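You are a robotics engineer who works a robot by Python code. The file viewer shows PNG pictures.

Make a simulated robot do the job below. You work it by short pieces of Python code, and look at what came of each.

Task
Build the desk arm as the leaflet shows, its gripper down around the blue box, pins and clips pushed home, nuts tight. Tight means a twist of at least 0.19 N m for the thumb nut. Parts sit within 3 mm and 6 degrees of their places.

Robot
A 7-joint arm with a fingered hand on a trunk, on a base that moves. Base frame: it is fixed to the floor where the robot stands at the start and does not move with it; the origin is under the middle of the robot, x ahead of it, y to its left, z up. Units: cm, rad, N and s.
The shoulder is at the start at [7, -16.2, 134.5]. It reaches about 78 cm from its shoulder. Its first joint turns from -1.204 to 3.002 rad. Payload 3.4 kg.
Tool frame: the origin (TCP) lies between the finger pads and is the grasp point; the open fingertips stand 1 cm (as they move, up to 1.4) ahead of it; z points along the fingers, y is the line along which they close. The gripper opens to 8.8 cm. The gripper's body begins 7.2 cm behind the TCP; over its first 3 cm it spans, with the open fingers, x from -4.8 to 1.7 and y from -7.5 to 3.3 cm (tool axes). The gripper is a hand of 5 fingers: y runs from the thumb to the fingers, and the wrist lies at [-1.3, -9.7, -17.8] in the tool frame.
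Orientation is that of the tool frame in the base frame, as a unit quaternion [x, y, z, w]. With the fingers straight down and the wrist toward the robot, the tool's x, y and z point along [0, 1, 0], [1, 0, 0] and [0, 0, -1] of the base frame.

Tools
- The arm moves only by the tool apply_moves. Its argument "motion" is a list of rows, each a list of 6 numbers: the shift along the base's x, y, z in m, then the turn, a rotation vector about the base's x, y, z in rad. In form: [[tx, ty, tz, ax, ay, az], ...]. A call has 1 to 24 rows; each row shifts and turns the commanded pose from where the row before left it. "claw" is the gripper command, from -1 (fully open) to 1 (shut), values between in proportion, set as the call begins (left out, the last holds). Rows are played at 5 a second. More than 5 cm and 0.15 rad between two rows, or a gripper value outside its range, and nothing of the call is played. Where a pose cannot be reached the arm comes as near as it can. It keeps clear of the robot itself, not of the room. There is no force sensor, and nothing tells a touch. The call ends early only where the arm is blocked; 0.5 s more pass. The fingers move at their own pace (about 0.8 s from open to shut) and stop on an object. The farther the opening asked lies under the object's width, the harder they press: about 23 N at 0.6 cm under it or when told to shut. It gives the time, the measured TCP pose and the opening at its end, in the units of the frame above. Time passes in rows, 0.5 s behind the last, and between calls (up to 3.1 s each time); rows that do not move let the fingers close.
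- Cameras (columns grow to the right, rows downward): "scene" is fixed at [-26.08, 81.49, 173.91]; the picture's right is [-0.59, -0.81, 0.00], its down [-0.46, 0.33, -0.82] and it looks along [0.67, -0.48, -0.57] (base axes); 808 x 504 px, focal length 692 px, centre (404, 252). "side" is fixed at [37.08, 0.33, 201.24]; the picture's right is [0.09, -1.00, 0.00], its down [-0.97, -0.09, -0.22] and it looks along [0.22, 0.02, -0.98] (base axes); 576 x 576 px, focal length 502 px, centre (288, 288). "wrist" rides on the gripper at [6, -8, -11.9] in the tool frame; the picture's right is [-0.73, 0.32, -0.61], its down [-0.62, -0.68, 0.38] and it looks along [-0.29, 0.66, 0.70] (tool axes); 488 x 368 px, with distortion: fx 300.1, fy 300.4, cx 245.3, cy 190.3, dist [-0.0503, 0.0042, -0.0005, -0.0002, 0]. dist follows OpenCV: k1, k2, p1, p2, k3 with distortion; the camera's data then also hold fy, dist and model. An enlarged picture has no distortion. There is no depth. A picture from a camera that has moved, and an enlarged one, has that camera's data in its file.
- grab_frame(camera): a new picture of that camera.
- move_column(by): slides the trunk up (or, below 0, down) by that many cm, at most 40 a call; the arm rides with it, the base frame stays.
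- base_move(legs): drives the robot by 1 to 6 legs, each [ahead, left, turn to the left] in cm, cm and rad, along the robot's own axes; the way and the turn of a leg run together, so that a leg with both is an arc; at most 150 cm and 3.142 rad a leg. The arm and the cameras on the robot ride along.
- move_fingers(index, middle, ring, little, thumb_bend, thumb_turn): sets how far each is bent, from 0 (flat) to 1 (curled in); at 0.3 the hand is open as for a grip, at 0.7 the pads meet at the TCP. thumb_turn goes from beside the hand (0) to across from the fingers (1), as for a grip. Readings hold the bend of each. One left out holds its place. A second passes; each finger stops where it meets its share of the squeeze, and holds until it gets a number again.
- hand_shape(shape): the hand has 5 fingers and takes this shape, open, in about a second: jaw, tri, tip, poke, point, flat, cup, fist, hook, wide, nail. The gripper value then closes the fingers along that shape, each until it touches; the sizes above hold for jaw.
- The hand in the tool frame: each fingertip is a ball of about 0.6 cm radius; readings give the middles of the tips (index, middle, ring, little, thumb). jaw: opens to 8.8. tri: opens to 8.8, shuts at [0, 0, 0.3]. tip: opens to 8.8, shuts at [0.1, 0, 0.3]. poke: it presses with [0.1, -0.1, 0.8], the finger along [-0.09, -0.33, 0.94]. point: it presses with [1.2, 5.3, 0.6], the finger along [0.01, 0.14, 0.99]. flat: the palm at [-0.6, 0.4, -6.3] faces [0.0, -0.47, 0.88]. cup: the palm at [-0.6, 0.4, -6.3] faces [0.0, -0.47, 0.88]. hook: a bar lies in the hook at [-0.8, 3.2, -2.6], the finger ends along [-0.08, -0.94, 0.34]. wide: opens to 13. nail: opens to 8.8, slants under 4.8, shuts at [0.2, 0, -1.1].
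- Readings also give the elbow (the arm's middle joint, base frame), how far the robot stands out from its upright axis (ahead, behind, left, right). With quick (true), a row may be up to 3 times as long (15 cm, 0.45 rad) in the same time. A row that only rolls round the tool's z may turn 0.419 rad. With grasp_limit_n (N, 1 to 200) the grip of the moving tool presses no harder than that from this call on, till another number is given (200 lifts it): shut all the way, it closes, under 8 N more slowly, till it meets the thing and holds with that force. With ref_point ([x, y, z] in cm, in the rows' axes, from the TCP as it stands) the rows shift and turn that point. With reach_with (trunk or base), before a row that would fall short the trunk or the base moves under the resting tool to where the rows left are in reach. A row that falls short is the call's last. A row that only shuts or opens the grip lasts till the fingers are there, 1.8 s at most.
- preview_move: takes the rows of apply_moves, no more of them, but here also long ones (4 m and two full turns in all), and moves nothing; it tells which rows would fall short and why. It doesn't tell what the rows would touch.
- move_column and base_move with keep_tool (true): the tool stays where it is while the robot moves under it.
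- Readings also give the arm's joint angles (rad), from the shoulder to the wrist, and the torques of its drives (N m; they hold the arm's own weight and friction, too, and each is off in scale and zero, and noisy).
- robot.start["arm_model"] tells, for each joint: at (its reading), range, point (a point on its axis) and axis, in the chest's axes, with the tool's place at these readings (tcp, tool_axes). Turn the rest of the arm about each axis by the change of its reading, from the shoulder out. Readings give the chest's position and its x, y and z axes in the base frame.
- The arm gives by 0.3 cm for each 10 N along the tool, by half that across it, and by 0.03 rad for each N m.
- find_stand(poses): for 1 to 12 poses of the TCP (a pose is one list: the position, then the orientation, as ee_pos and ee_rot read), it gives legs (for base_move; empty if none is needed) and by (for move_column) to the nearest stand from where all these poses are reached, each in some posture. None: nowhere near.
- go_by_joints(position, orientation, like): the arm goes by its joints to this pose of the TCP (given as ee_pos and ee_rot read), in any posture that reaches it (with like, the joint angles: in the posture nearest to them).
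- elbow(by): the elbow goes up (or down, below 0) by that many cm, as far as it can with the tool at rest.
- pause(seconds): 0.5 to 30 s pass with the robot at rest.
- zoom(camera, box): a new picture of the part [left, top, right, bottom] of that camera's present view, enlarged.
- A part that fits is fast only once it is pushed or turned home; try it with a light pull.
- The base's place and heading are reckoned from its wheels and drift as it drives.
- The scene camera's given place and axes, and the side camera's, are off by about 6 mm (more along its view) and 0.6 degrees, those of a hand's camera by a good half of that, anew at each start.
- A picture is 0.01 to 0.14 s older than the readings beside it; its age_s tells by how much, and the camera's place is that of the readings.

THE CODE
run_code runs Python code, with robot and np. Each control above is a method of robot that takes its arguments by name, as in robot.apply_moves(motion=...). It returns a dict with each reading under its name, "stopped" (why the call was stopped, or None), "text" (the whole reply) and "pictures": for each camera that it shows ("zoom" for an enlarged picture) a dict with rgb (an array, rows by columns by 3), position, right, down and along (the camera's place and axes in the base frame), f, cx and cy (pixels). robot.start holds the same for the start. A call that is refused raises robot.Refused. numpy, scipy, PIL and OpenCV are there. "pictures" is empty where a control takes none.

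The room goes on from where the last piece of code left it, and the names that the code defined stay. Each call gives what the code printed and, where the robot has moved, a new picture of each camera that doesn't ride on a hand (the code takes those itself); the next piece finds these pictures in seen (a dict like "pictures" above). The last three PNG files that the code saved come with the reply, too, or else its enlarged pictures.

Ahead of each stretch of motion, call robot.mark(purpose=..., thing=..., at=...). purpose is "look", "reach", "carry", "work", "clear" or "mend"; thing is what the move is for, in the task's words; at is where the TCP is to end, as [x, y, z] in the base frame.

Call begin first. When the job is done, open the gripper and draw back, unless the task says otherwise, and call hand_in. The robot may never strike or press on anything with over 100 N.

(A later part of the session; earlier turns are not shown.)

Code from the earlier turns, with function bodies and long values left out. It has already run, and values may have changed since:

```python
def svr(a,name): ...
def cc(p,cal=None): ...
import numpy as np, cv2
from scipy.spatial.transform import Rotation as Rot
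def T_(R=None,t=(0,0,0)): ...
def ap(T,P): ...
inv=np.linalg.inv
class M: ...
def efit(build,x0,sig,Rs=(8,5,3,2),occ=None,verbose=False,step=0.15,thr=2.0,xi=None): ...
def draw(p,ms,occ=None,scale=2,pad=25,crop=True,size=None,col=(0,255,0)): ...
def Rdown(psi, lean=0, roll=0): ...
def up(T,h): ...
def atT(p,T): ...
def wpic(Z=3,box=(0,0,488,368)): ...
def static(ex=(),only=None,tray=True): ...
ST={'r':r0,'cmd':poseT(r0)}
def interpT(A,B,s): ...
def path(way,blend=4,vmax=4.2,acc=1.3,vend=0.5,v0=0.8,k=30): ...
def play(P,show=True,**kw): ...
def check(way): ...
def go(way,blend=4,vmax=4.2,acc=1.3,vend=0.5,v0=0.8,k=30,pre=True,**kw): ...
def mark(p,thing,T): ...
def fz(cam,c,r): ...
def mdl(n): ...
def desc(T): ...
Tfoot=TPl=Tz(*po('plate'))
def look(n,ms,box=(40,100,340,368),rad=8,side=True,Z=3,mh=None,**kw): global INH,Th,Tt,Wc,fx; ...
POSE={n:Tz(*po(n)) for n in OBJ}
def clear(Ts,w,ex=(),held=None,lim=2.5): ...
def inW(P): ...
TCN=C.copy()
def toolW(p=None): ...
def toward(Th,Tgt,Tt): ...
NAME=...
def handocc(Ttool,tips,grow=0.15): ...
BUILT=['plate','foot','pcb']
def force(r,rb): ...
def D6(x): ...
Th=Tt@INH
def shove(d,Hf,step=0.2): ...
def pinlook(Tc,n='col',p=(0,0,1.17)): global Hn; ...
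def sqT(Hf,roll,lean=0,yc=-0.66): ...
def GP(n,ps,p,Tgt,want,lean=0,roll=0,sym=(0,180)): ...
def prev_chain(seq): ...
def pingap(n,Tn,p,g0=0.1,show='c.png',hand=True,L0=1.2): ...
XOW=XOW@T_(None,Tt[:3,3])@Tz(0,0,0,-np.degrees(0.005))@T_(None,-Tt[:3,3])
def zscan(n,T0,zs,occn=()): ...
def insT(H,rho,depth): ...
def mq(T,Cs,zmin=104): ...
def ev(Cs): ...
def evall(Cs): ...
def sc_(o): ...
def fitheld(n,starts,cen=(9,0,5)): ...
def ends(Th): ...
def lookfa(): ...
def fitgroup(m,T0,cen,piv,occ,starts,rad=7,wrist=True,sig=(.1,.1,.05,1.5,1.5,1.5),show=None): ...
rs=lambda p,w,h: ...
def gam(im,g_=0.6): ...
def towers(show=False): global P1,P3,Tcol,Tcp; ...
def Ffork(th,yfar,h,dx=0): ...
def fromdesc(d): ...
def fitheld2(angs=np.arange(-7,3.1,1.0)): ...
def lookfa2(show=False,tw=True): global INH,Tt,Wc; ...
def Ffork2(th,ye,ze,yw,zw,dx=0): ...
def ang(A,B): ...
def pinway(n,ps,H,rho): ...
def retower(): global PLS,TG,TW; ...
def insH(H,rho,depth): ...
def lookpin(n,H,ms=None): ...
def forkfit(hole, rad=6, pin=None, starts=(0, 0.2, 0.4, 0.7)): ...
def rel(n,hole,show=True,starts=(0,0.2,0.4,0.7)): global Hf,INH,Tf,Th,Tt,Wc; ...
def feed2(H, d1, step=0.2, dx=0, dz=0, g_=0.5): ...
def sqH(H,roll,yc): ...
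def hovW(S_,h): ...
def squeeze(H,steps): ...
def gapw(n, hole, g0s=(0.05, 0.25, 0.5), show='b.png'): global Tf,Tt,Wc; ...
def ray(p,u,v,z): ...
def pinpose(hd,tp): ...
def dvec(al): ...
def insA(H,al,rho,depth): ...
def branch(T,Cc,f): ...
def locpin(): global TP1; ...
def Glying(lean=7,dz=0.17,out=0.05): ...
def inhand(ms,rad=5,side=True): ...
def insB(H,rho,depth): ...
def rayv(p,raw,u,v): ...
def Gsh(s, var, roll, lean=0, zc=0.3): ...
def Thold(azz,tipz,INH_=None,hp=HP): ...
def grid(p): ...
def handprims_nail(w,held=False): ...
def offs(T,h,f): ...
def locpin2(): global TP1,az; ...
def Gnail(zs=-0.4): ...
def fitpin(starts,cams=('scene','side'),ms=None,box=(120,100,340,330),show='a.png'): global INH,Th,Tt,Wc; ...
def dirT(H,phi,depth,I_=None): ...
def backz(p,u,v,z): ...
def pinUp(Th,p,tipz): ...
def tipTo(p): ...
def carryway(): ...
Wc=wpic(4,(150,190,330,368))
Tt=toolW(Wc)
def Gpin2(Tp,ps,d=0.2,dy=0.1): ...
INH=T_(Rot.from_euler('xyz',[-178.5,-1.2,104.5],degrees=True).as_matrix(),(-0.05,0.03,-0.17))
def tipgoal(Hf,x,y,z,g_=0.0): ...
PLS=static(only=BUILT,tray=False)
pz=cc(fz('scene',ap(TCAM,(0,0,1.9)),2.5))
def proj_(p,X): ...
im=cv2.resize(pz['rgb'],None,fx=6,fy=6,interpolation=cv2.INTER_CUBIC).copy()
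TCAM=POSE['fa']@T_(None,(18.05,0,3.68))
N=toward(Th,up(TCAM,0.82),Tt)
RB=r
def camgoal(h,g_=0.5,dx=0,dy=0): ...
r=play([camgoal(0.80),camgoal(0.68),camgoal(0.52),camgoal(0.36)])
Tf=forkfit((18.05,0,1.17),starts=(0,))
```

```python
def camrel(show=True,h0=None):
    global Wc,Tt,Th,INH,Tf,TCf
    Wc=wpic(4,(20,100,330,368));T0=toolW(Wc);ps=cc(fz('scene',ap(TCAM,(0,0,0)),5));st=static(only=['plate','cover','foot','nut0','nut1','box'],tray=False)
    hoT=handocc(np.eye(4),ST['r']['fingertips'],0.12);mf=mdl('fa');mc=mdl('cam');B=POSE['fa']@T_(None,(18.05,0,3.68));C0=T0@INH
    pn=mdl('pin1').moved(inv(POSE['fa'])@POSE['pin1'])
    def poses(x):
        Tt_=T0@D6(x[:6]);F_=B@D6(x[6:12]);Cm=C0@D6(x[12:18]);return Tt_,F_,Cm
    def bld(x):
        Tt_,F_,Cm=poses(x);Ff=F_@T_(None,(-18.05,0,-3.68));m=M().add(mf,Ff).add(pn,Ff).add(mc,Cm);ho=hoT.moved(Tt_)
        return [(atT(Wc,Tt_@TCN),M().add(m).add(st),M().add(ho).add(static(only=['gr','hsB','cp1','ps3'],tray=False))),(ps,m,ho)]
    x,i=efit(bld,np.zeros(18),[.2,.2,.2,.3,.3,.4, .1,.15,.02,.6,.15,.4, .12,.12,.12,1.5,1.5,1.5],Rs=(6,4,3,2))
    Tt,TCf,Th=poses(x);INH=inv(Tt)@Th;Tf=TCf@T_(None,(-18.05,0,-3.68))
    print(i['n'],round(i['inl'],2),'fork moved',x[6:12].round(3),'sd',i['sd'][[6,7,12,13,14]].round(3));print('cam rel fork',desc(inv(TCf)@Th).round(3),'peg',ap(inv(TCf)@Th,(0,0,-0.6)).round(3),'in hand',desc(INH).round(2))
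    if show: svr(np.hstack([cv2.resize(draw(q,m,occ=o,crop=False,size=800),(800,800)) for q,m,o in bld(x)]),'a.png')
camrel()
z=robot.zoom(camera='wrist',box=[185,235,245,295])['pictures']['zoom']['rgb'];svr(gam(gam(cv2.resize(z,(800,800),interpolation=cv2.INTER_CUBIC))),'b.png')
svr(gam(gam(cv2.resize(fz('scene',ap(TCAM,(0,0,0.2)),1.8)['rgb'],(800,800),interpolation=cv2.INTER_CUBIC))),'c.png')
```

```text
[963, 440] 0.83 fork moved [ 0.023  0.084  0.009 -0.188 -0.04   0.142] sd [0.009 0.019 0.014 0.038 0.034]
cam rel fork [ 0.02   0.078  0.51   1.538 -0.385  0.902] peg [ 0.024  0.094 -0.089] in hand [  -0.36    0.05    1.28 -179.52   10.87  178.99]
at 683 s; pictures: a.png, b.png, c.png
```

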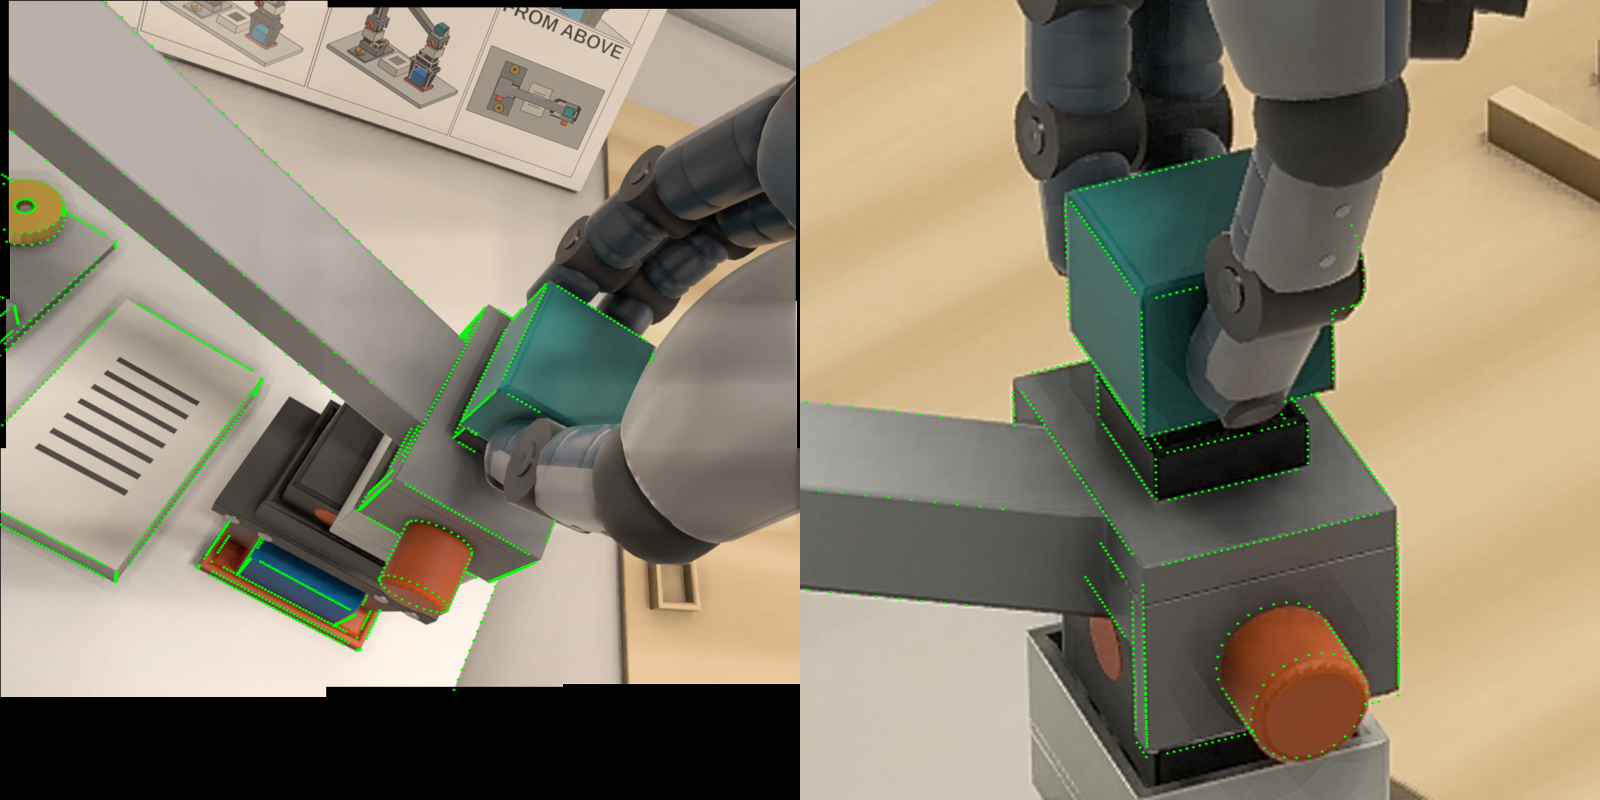

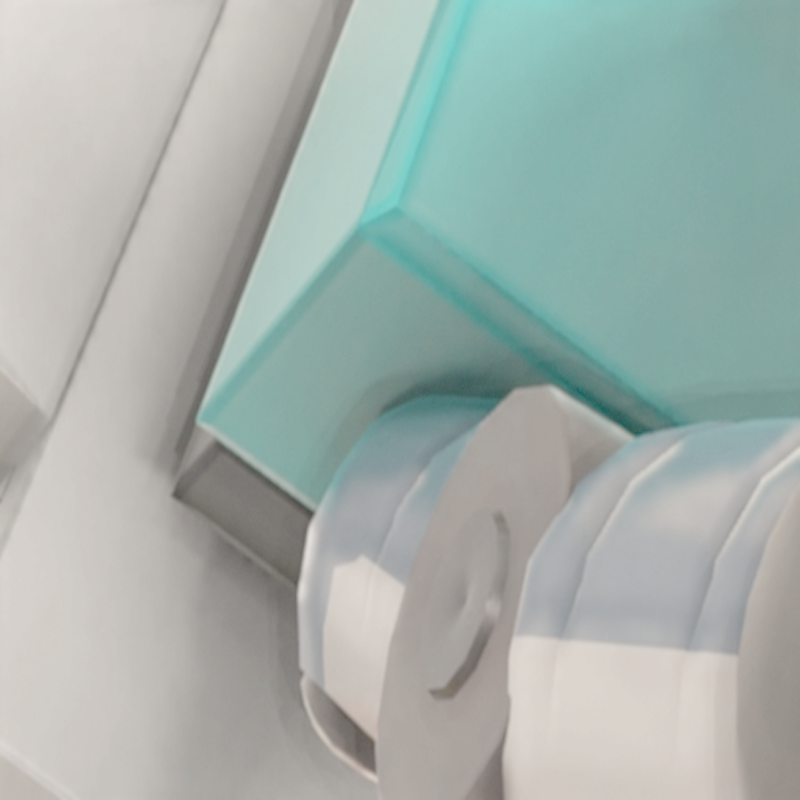

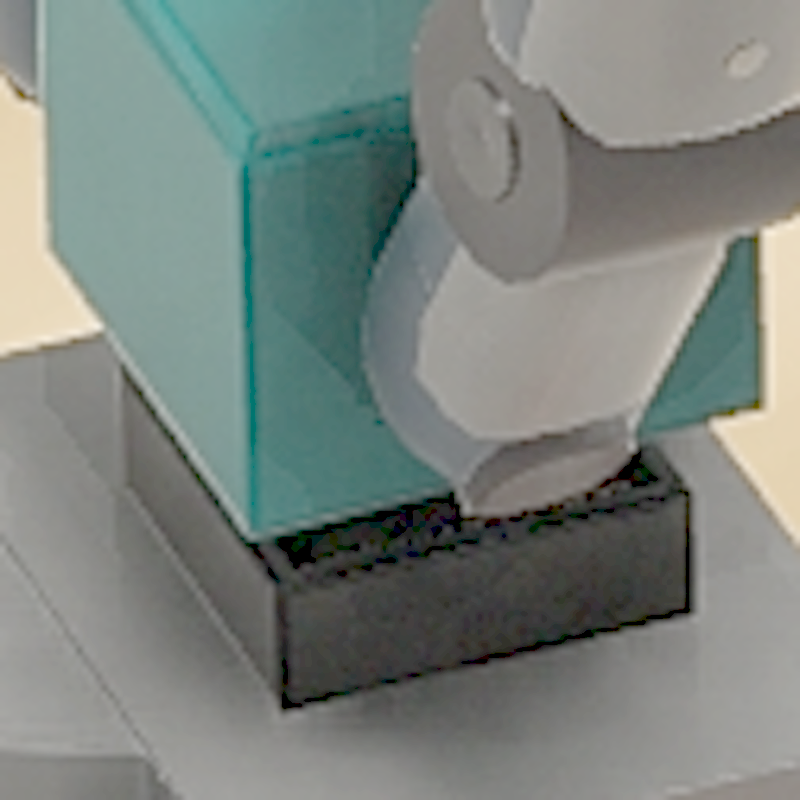

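```python
c=ST['cmd'];Rw=XOW[:3,:3]@TCAM[:3,:3];pc=ap(XOW@Th,(0,0,-0.3))
def adj(c,d,rot):
    R=Rot.from_rotvec(Rw@np.radians(rot)).as_matrix();p=pc+(c[:3,3]-(XOW@Tt)[:3,3])
    return T_(None,Rw@np.array(d))@T_(None,p)@T_(R)@T_(None,-p)@c
rot=np.array([-0.8,0.2,-0.8])
r=play([adj(c,(-0.02,-0.06,0.16),rot*.5),adj(c,(-0.03,-0.12,0.22),rot),adj(c,(-0.03,-0.12,0.10),rot),adj(c,(-0.03,-0.12,-0.05),rot),adj(c,(-0.03,-0.12,-0.15),rot)])
force(r,RB);print(r['fingertips']);camrel()
svr(gam(gam(cv2.resize(fz('scene',ap(TCAM,(0,0,0.2)),1.8)['rgb'],(800,800),interpolation=cv2.INTER_CUBIC))),'c.png')
```

```text
t 684.7 stop None pos [59.8, 23.07, 105.71] w 1.99 q [0.37, 1.07, -0.515, 1.95, 0.555, -1.265, 1.285] elb [31.07, 2.38, 122.2]
  rows 5 meas-cmd [ 0.164  0.08  -0.038] [ 0.002 -0.006  0.017]
force on things (N) [-0.1  0.1 -0.1] moment [ 0.03 -0.02 -0.06]
[[0.64, 1.62, 0.28], [-0.77, 1.7, 0.29], [-2.15, -0.46, -5.5], [-3.09, -0.41, -6.09], [-0.04, -1.68, 0.22]]
[955, 405] 0.84 fork moved [ 0.015  0.045  0.01   0.059 -0.055 -0.011] sd [0.009 0.02  0.014 0.038 0.034]
cam rel fork [-0.026  0.055  0.141  0.763  0.399  0.987] peg [-0.03   0.062 -0.459] in hand [  -0.37    0.05    1.34 -179.42    9.91  178.56]
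at 685 s; pictures: scene, side, a.png, c.png
```

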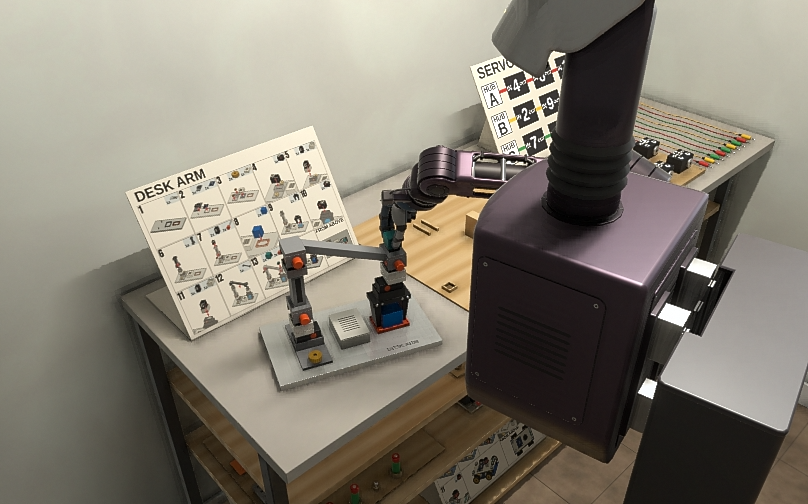

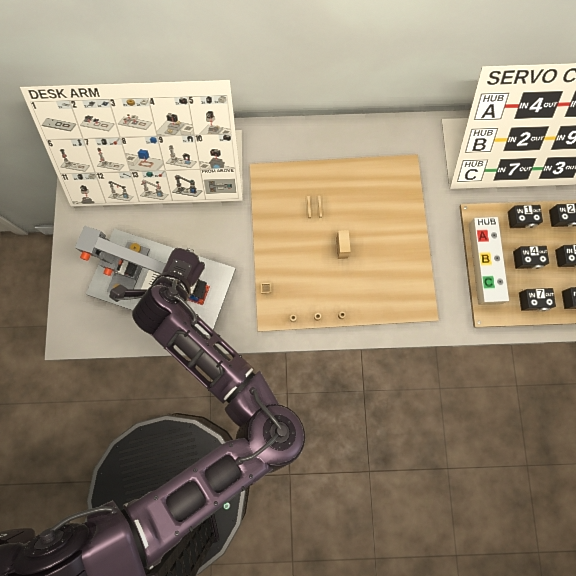

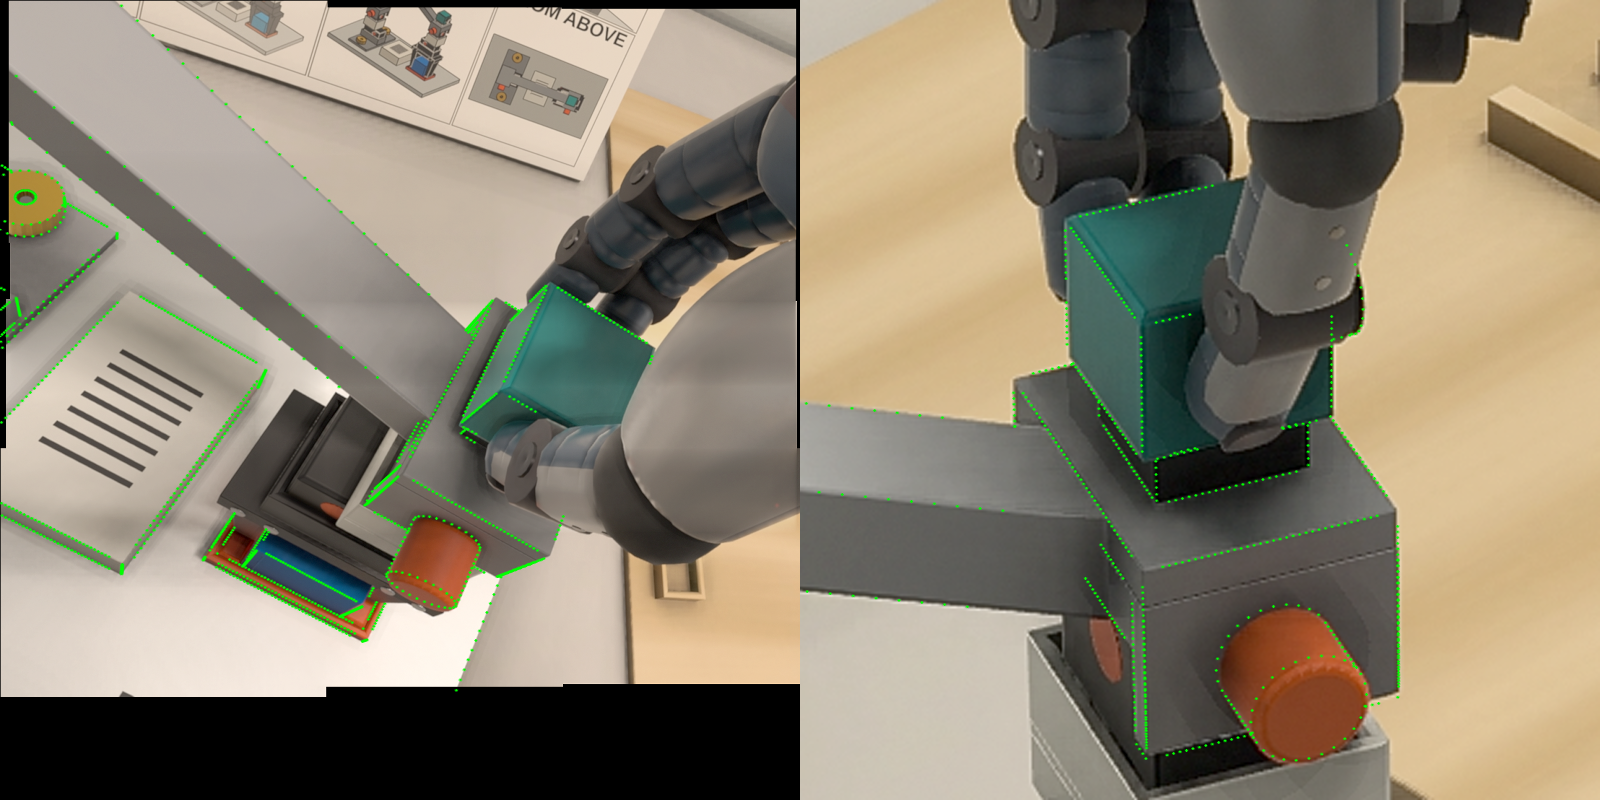

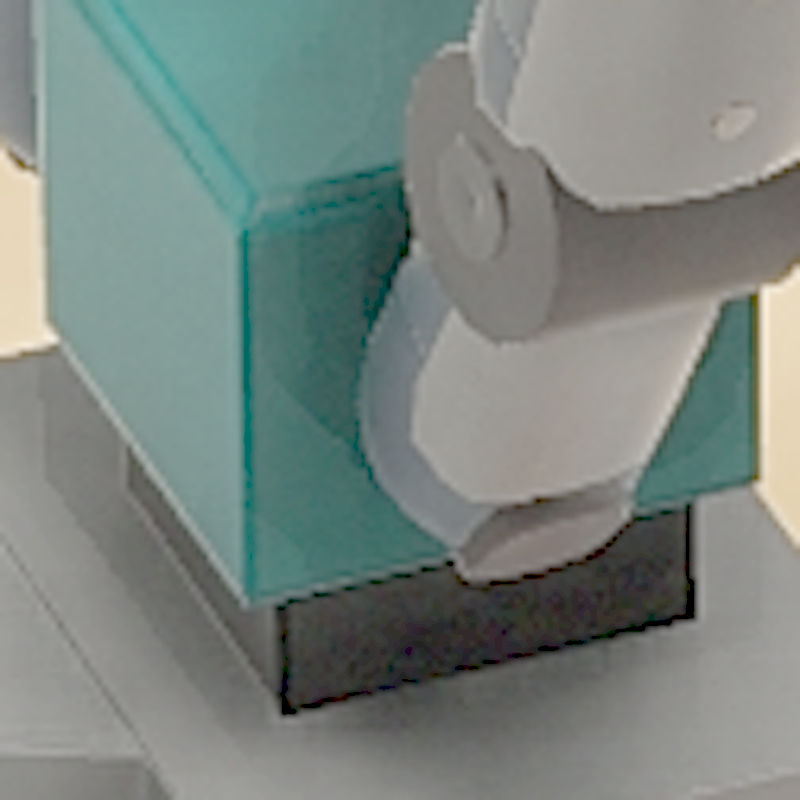

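```python
mark('work',NAME['cam'],XOW@TCAM@inv(INH))
RB2=ST['r'];CP0=ST['cmd'].copy()
r=play([T_(None,Rw@np.array([0,-0.04*s,-0.8*s]))@CP0 for s in (.2,.4,.6,.8,1)])
force(r,RB2);print(r['fingertips']);camrel()
svr(gam(gam(cv2.resize(fz('scene',ap(TCAM,(0,0,0.2)),1.8)['rgb'],(800,800),interpolation=cv2.INTER_CUBIC))),'c.png')
```

```text
t 686.0 stop None pos [59.72, 22.97, 105.44] w 2.03 q [0.36, 1.065, -0.513, 1.941, 0.545, -1.253, 1.292] elb [31.1, 2.55, 121.91]
  rows 5 meas-cmd [ 0.121 -0.029  0.492] [ 0.008 -0.008  0.004]
force on things (N) [ -2.3  -1.8 -10.2] moment [-0.01  0.01 -0.06]
[[0.64, 1.62, 0.28], [-0.77, 1.7, 0.29], [-2.15, -0.46, -5.5], [-3.09, -0.41, -6.09], [-0.04, -1.68, 0.22]]
[926, 396] 0.84 fork moved [ 0.039 -0.014 -0.003  0.239 -0.045 -0.139] sd [0.009 0.02  0.014 0.035 0.033]
cam rel fork [ 0.003  0.06  -0.042  0.757  0.301  0.961] peg [-0.     0.068 -0.642] in hand [  -0.35    0.07    1.25 -179.5    10.2   178.39]
at 686 s; pictures: scene, side, a.png, c.png
```

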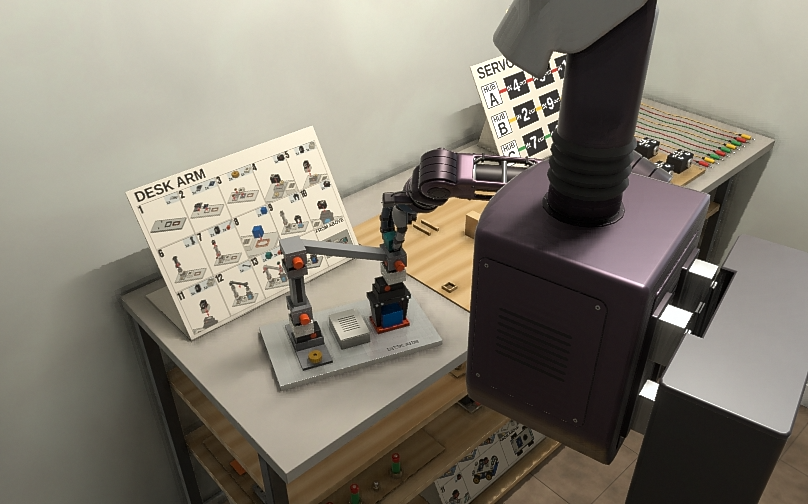

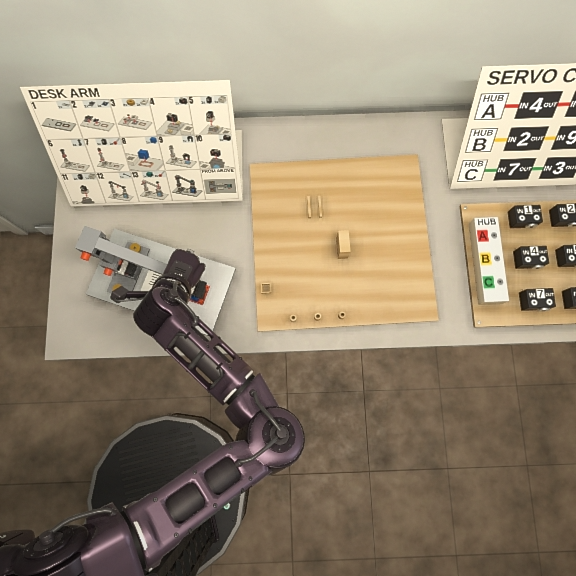

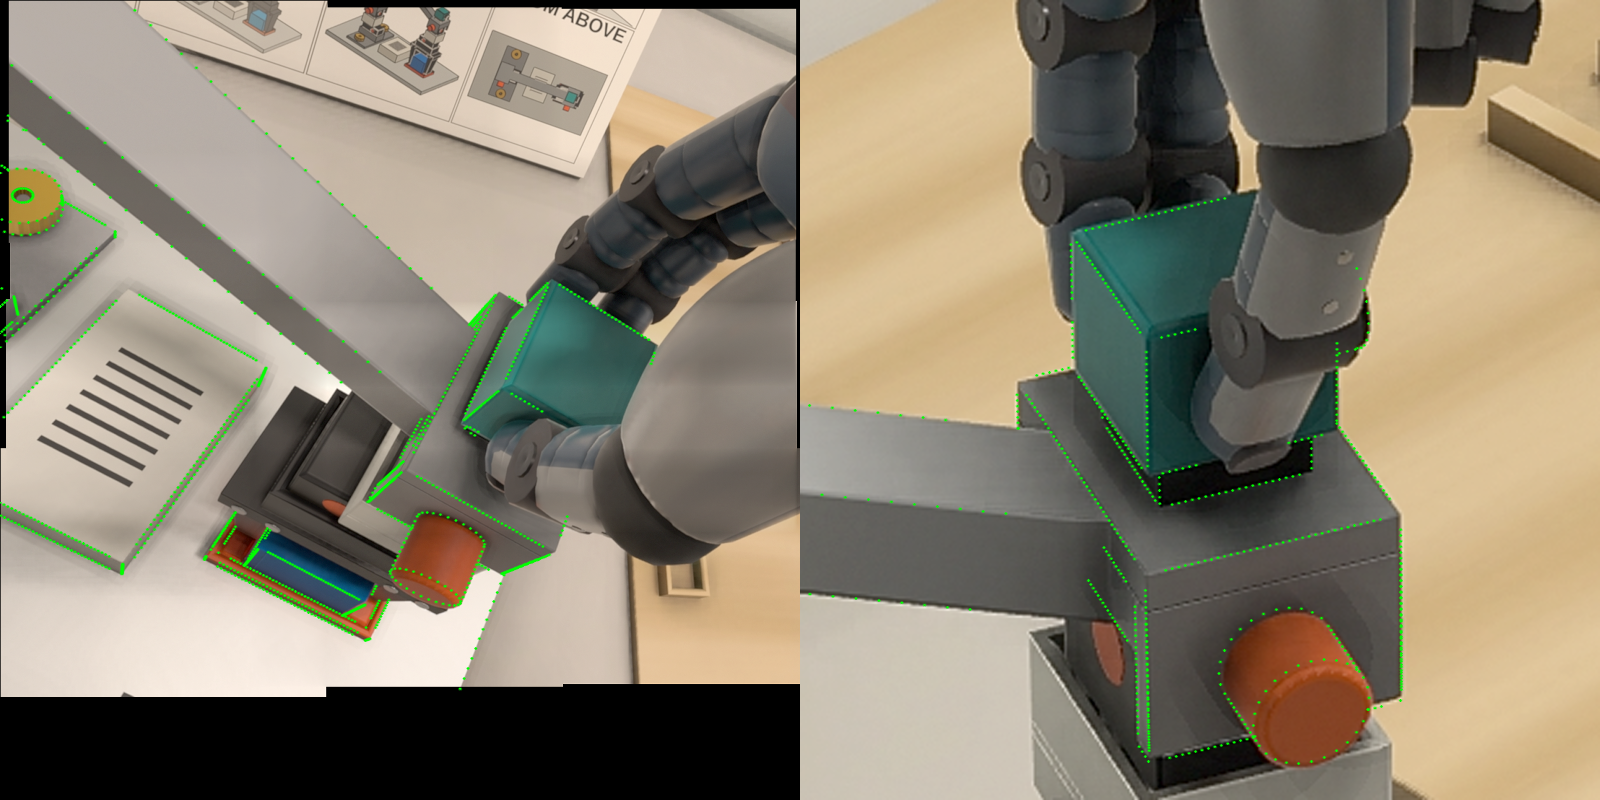

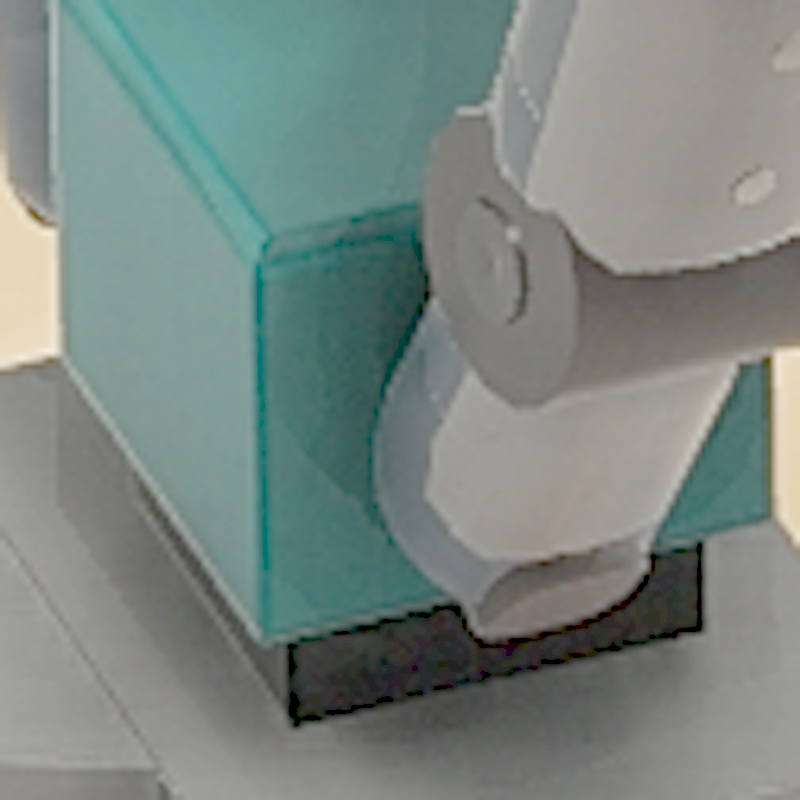

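```python
def cpz(z,y=-0.03,x=-0.02): return T_(None,Rw@np.array([x,y,z]))@CP0
r=play([cpz(-0.95),cpz(-1.1)]);force(r,RB2);camrel(show=False)
r=play([cpz(z) for z in (-0.7,-0.35,-0.1,0.05,0.12)]);force(r,RB2);print(r['fingertips']);camrel()
svr(gam(gam(cv2.resize(fz('scene',ap(TCAM,(0,0,0.2)),1.8)['rgb'],(800,800),interpolation=cv2.INTER_CUBIC))),'c.png')
svr(gam(cv2.resize(fz('scene',ap(TCAM,(0,0,-6)),10)['rgb'],(900,900),interpolation=cv2.INTER_CUBIC)),'b.png')
```

```text
t 686.7 stop None pos [59.82, 22.96, 105.36] w 2.05 q [0.358, 1.063, -0.513, 1.937, 0.541, -1.25, 1.292] elb [30.94, 2.53, 121.75]
  rows 2 meas-cmd [ 0.206 -0.056  0.712] [ 0.008 -0.008  0.004]
force on things (N) [ -1.3  -1.1 -14.4] moment [ 0.   -0.08  0.04]
[927, 398] 0.83 fork moved [ 0.03  -0.04  -0.01   0.318 -0.03  -0.276] sd [0.009 0.02  0.014 0.036 0.033]
cam rel fork [ 0.003  0.059 -0.044  0.815  0.3    0.982] peg [ 0.     0.068 -0.644] in hand [  -0.35    0.06    1.2  -179.45   10.27  178.38]
t 687.9 stop None pos [59.74, 23.02, 105.74] w 2.05 q [0.372, 1.065, -0.511, 1.95, 0.559, -1.276, 1.286] elb [31.07, 2.71, 121.88]
  rows 5 meas-cmd [ 0.128  0.003 -0.128] [0.003 0.001 0.006]
force on things (N) [-2.3 -1.1  3.7] moment [0.06 0.03 0.05]
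[[0.64, 1.62, 0.28], [-0.74, 1.64, 0.15], [-2.15, -0.46, -5.5], [-3.09, -0.41, -6.09], [-0.04, -1.68, 0.22]]
[651, 367] 0.71 fork moved [ 0.036  0.138  0.021  0.272 -0.009 -0.096] sd [0.01  0.022 0.016 0.047 0.04 ]
cam rel fork [ 0.095 -0.101  0.182  0.212 -0.236  0.502] peg [ 0.097 -0.099 -0.418] in hand [  -0.29   -0.04    1.19 -179.15   10.65  178.7 ]
at 688 s; pictures: scene, side, a.png, c.png, b.png
```

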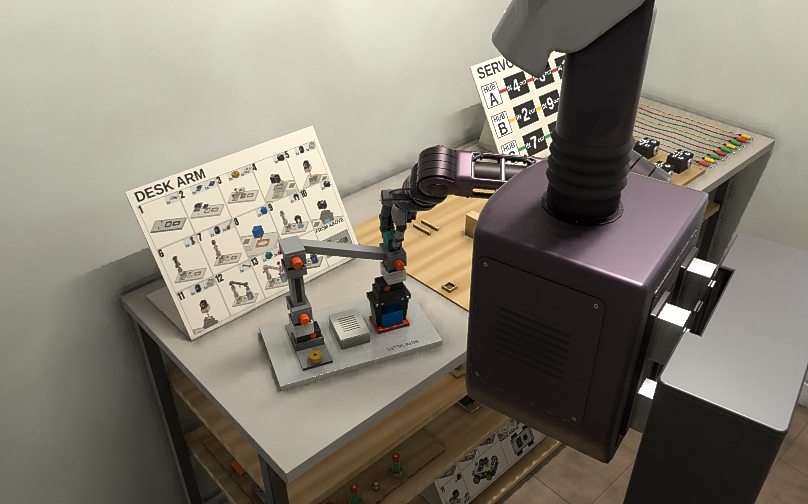

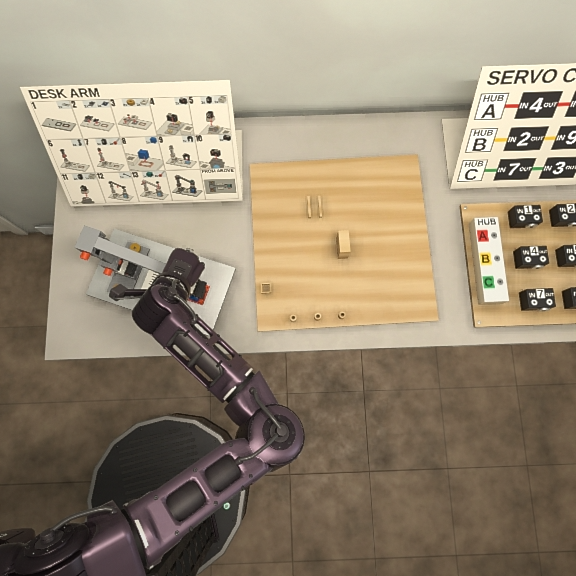

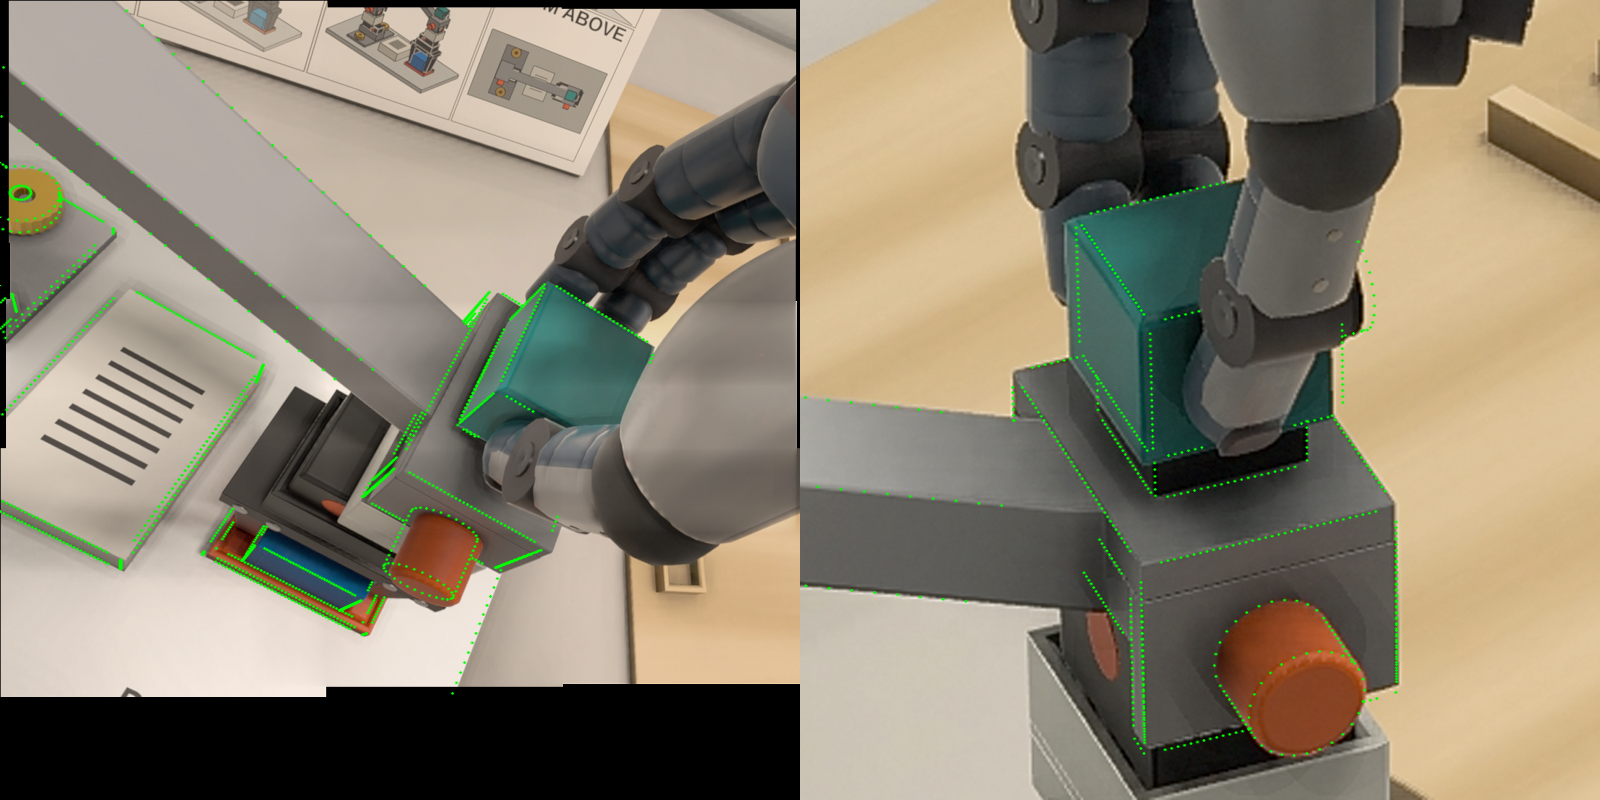

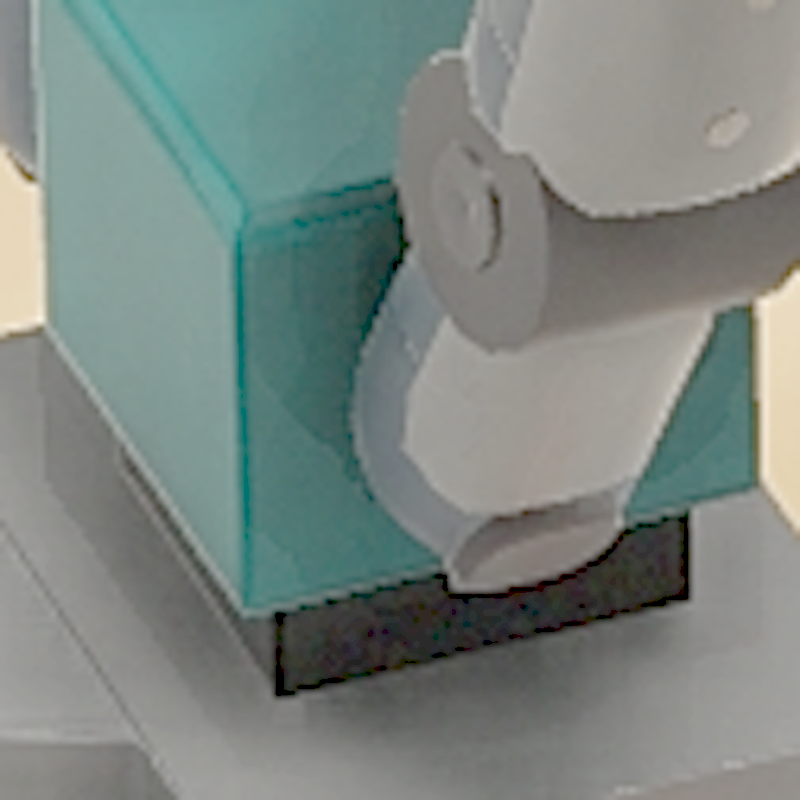

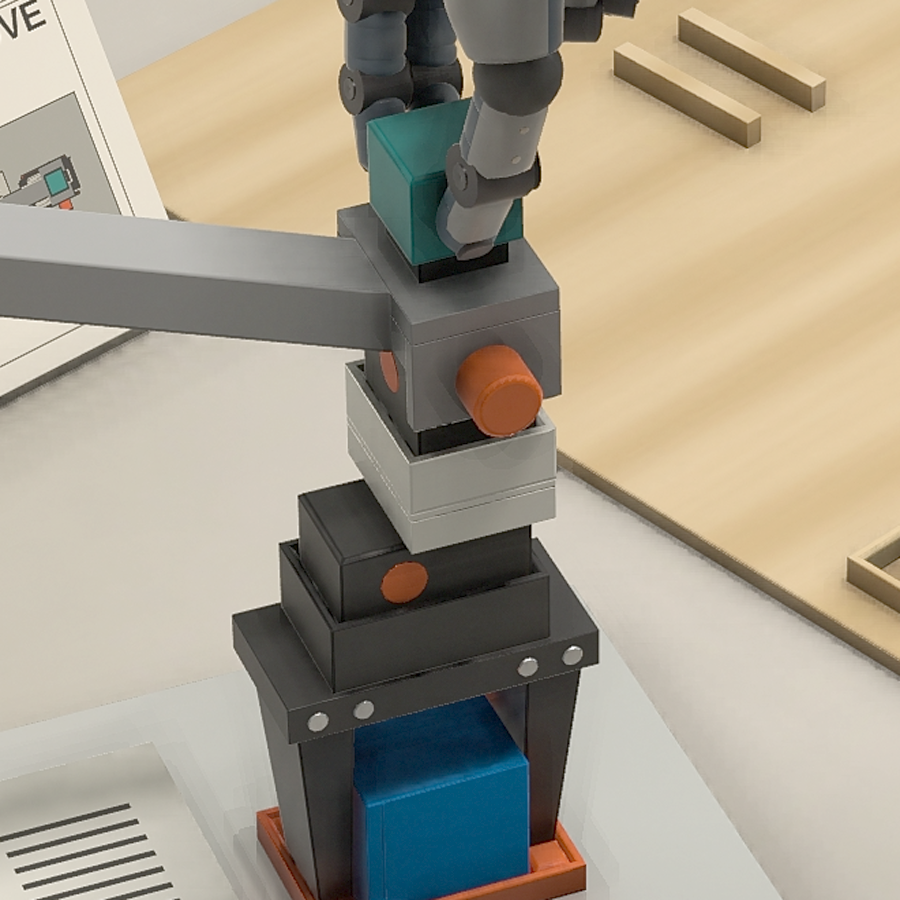

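```python
r=play([cpz(z) for z in (-0.1,-0.35,-0.6,-0.7,-0.5,-0.33)]);force(r,RB2);camrel()
svr(gam(gam(cv2.resize(fz('scene',ap(TCAM,(0,0,0.2)),1.8)['rgb'],(800,800),interpolation=cv2.INTER_CUBIC))),'c.png')
svr(gam(cv2.resize(fz('scene',ap(TCAM,(0,0,-6)),10)['rgb'],(900,900),interpolation=cv2.INTER_CUBIC)),'b.png')
```

```text
t 689.3 stop None pos [59.83, 22.96, 105.34] w 2.05 q [0.367, 1.061, -0.51, 1.941, 0.552, -1.267, 1.285] elb [30.91, 2.79, 121.61]
  rows 6 meas-cmd [ 0.217 -0.056 -0.078] [ 0.005 -0.001  0.006]
force on things (N) [-2.2 -0.7 -1.6] moment [0.02 0.   0.02]
[940, 401] 0.84 fork moved [-0.015  0.011  0.005  0.142 -0.05  -0.269] sd [0.009 0.02  0.014 0.038 0.035]
cam rel fork [-0.005  0.033 -0.006  0.709  0.153  0.908] peg [-0.007  0.041 -0.606] in hand [  -0.32    0.03    1.26 -179.21   10.22  178.45]
at 689 s; pictures: scene, side, a.png, c.png, b.png
```

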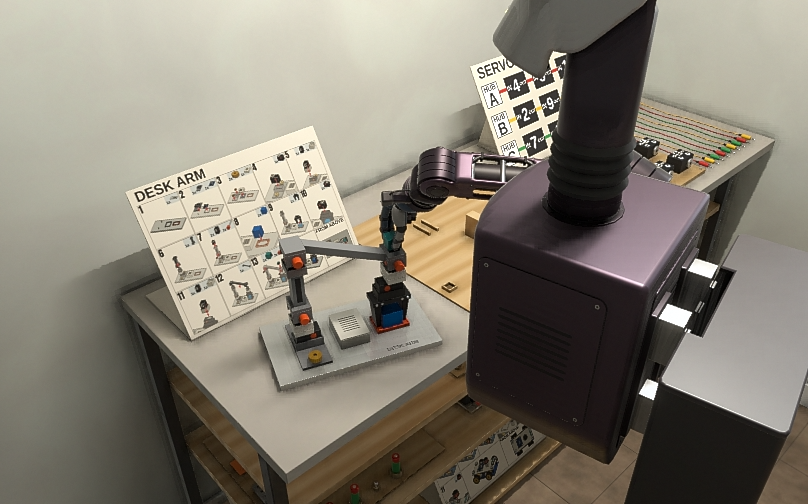

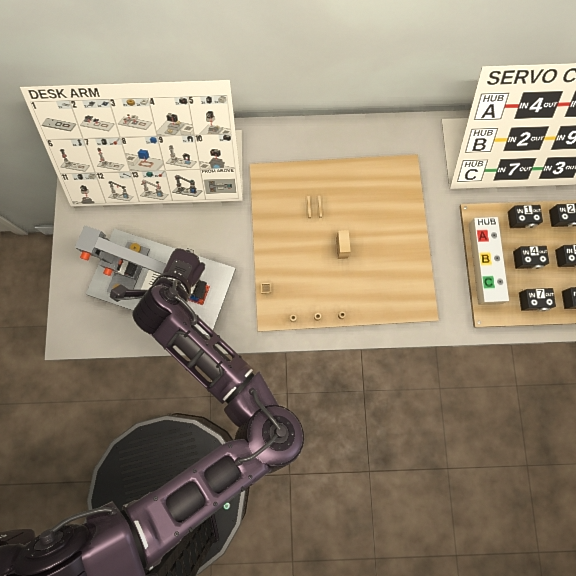

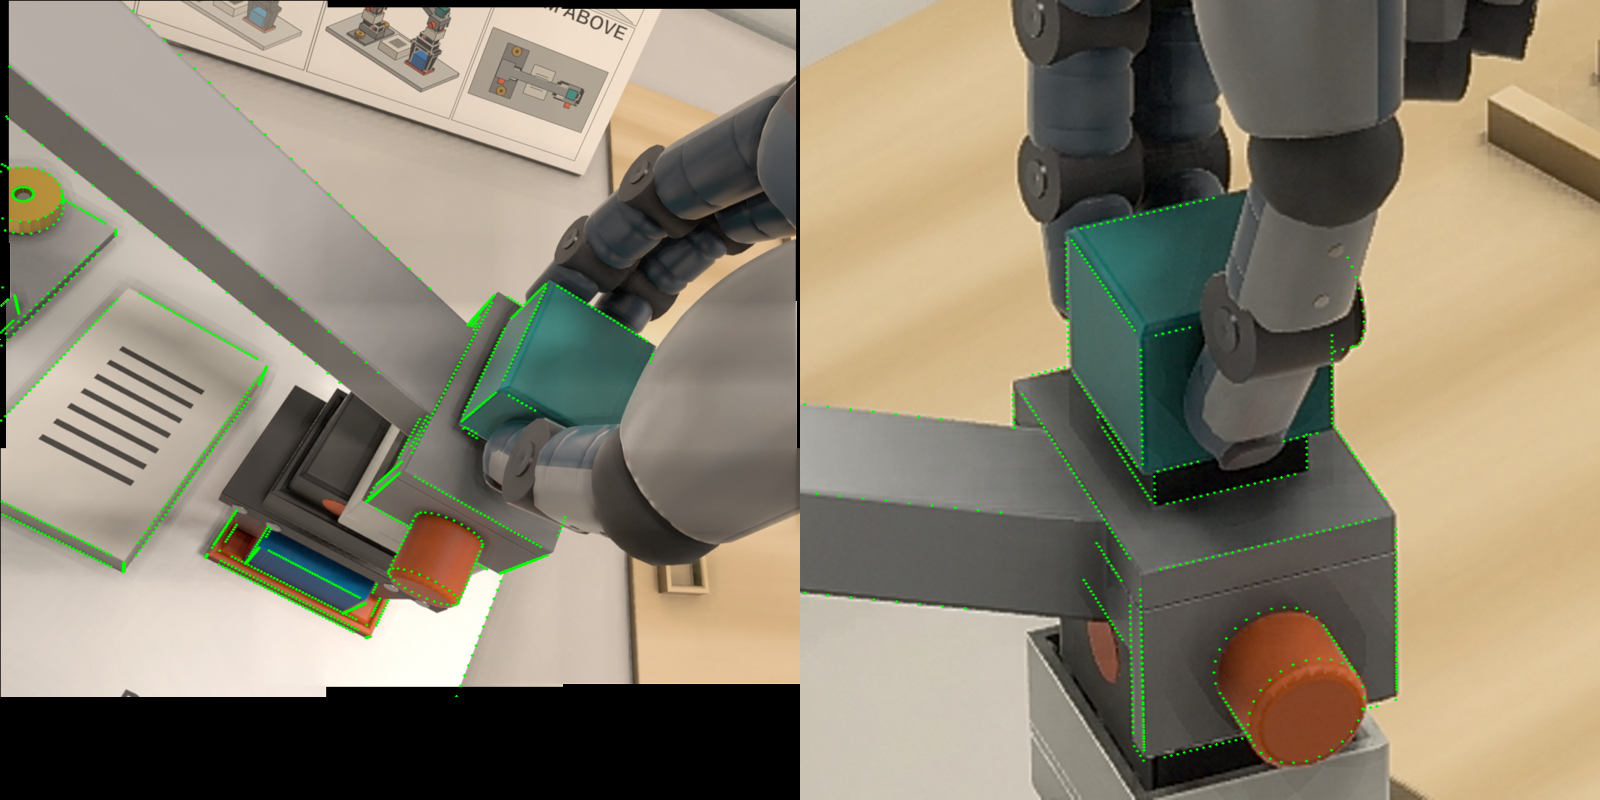

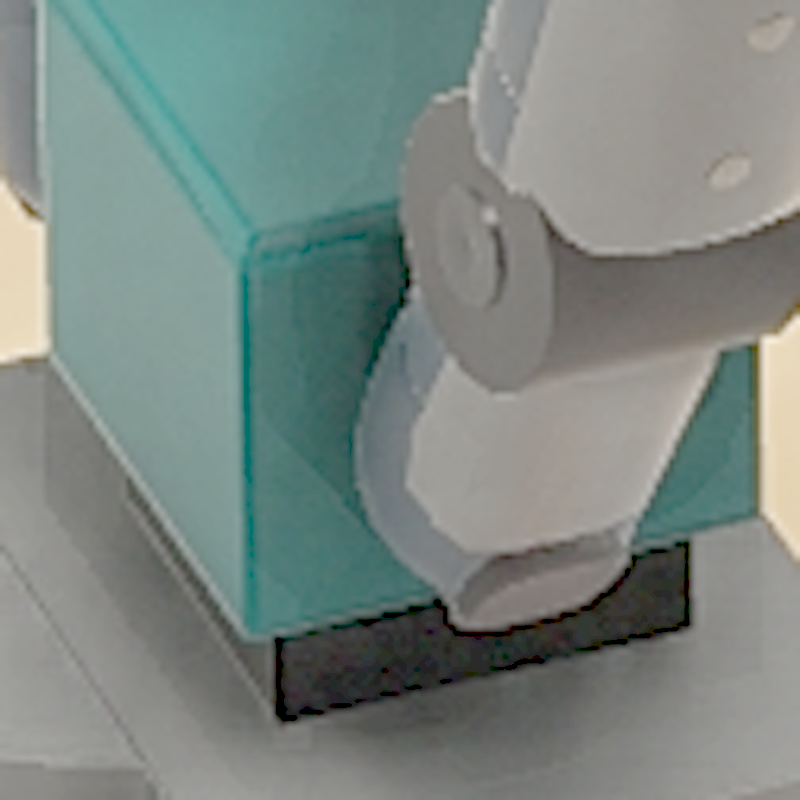

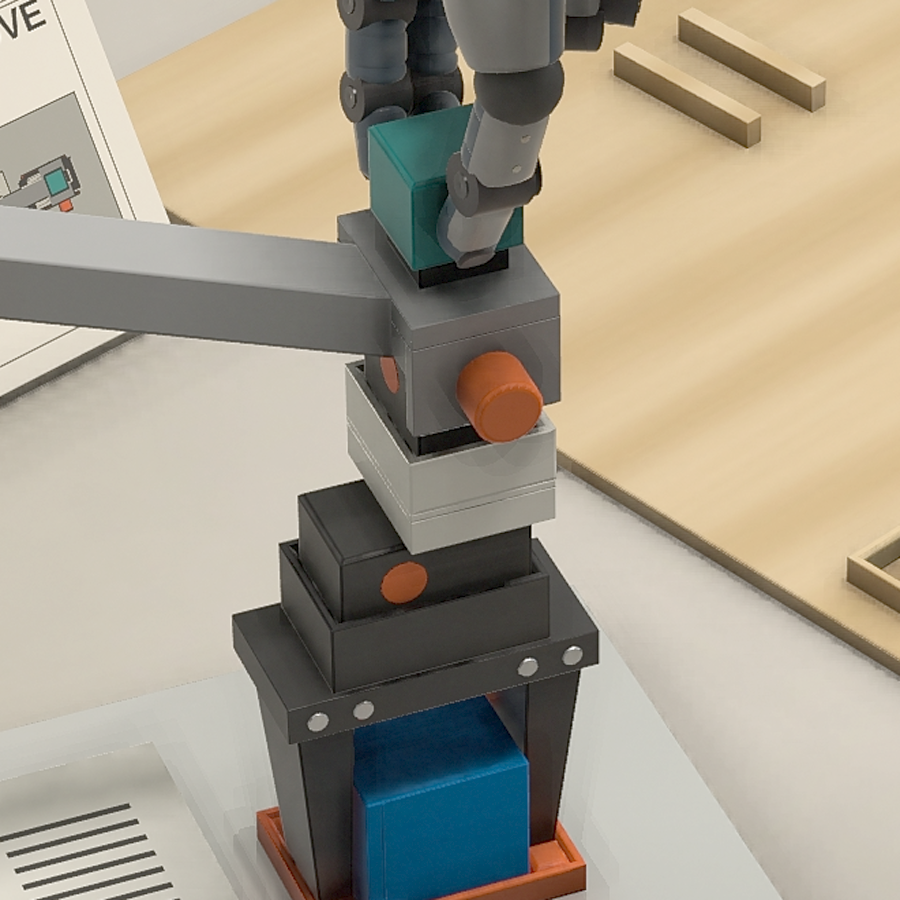

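```python
POSE['cam']=TCAM.copy()
if 'cam' not in BUILT: BUILT.append('cam')
cW=inv(XOW)@ST['cmd']
E_=T_(Rdown(-5,0,22),(55,10,113))
wayW=[up(cW,4.2),E_];way=[XOW@T for T in wayW]
P=[ST['cmd']]*2+path([ST['cmd']]+way,3.5,4.0,1.2,.5,.7)
res=clear(inW(P)[2:],7.0,[]);ok=check(P[2:]);print(len(P))
assert ok and min(v[0] for v in res.values())>0.5
mark('clear',NAME['cam'],way[-1])
r=play(P,claw=-1.0,grasp_limit_n=200);print(r['fingertips'])
cen=ap(TPl,(0,0,9))
svr(gam(cv2.resize(fz('scene',cen,18)['rgb'],(1100,1100),interpolation=cv2.INTER_CUBIC)),'a.png')
svr(cv2.resize(fz('side',cen,18)['rgb'],(1100,1100),interpolation=cv2.INTER_CUBIC),'b.png')
svr(wpic(2,(0,0,488,368))['rgb'],'c.png')
```

```text
clearance {'fa': (2.1, 0), 'cam': (1.97, 0)} of 8
preview: every row is in reach
10
t 697.3 stop None pos [55.42, 9.41, 112.56] w 8.2 q [-0.051, 1.988, -0.709, 1.894, 1.183, -0.019, 1.267] elb [26.7, -1.65, 146.99]
  rows 10 meas-cmd [ 0.118  0.143 -0.291] [ 0.004 -0.     0.008]
[[0.6, 4.88, 0.29], [-0.74, 4.99, 0.32], [-2.12, -0.58, -4.75], [-3.0, -0.66, -5.23], [0.07, -4.95, 0.09]]
at 697 s; pictures: scene, side, a.png, b.png, c.png
```

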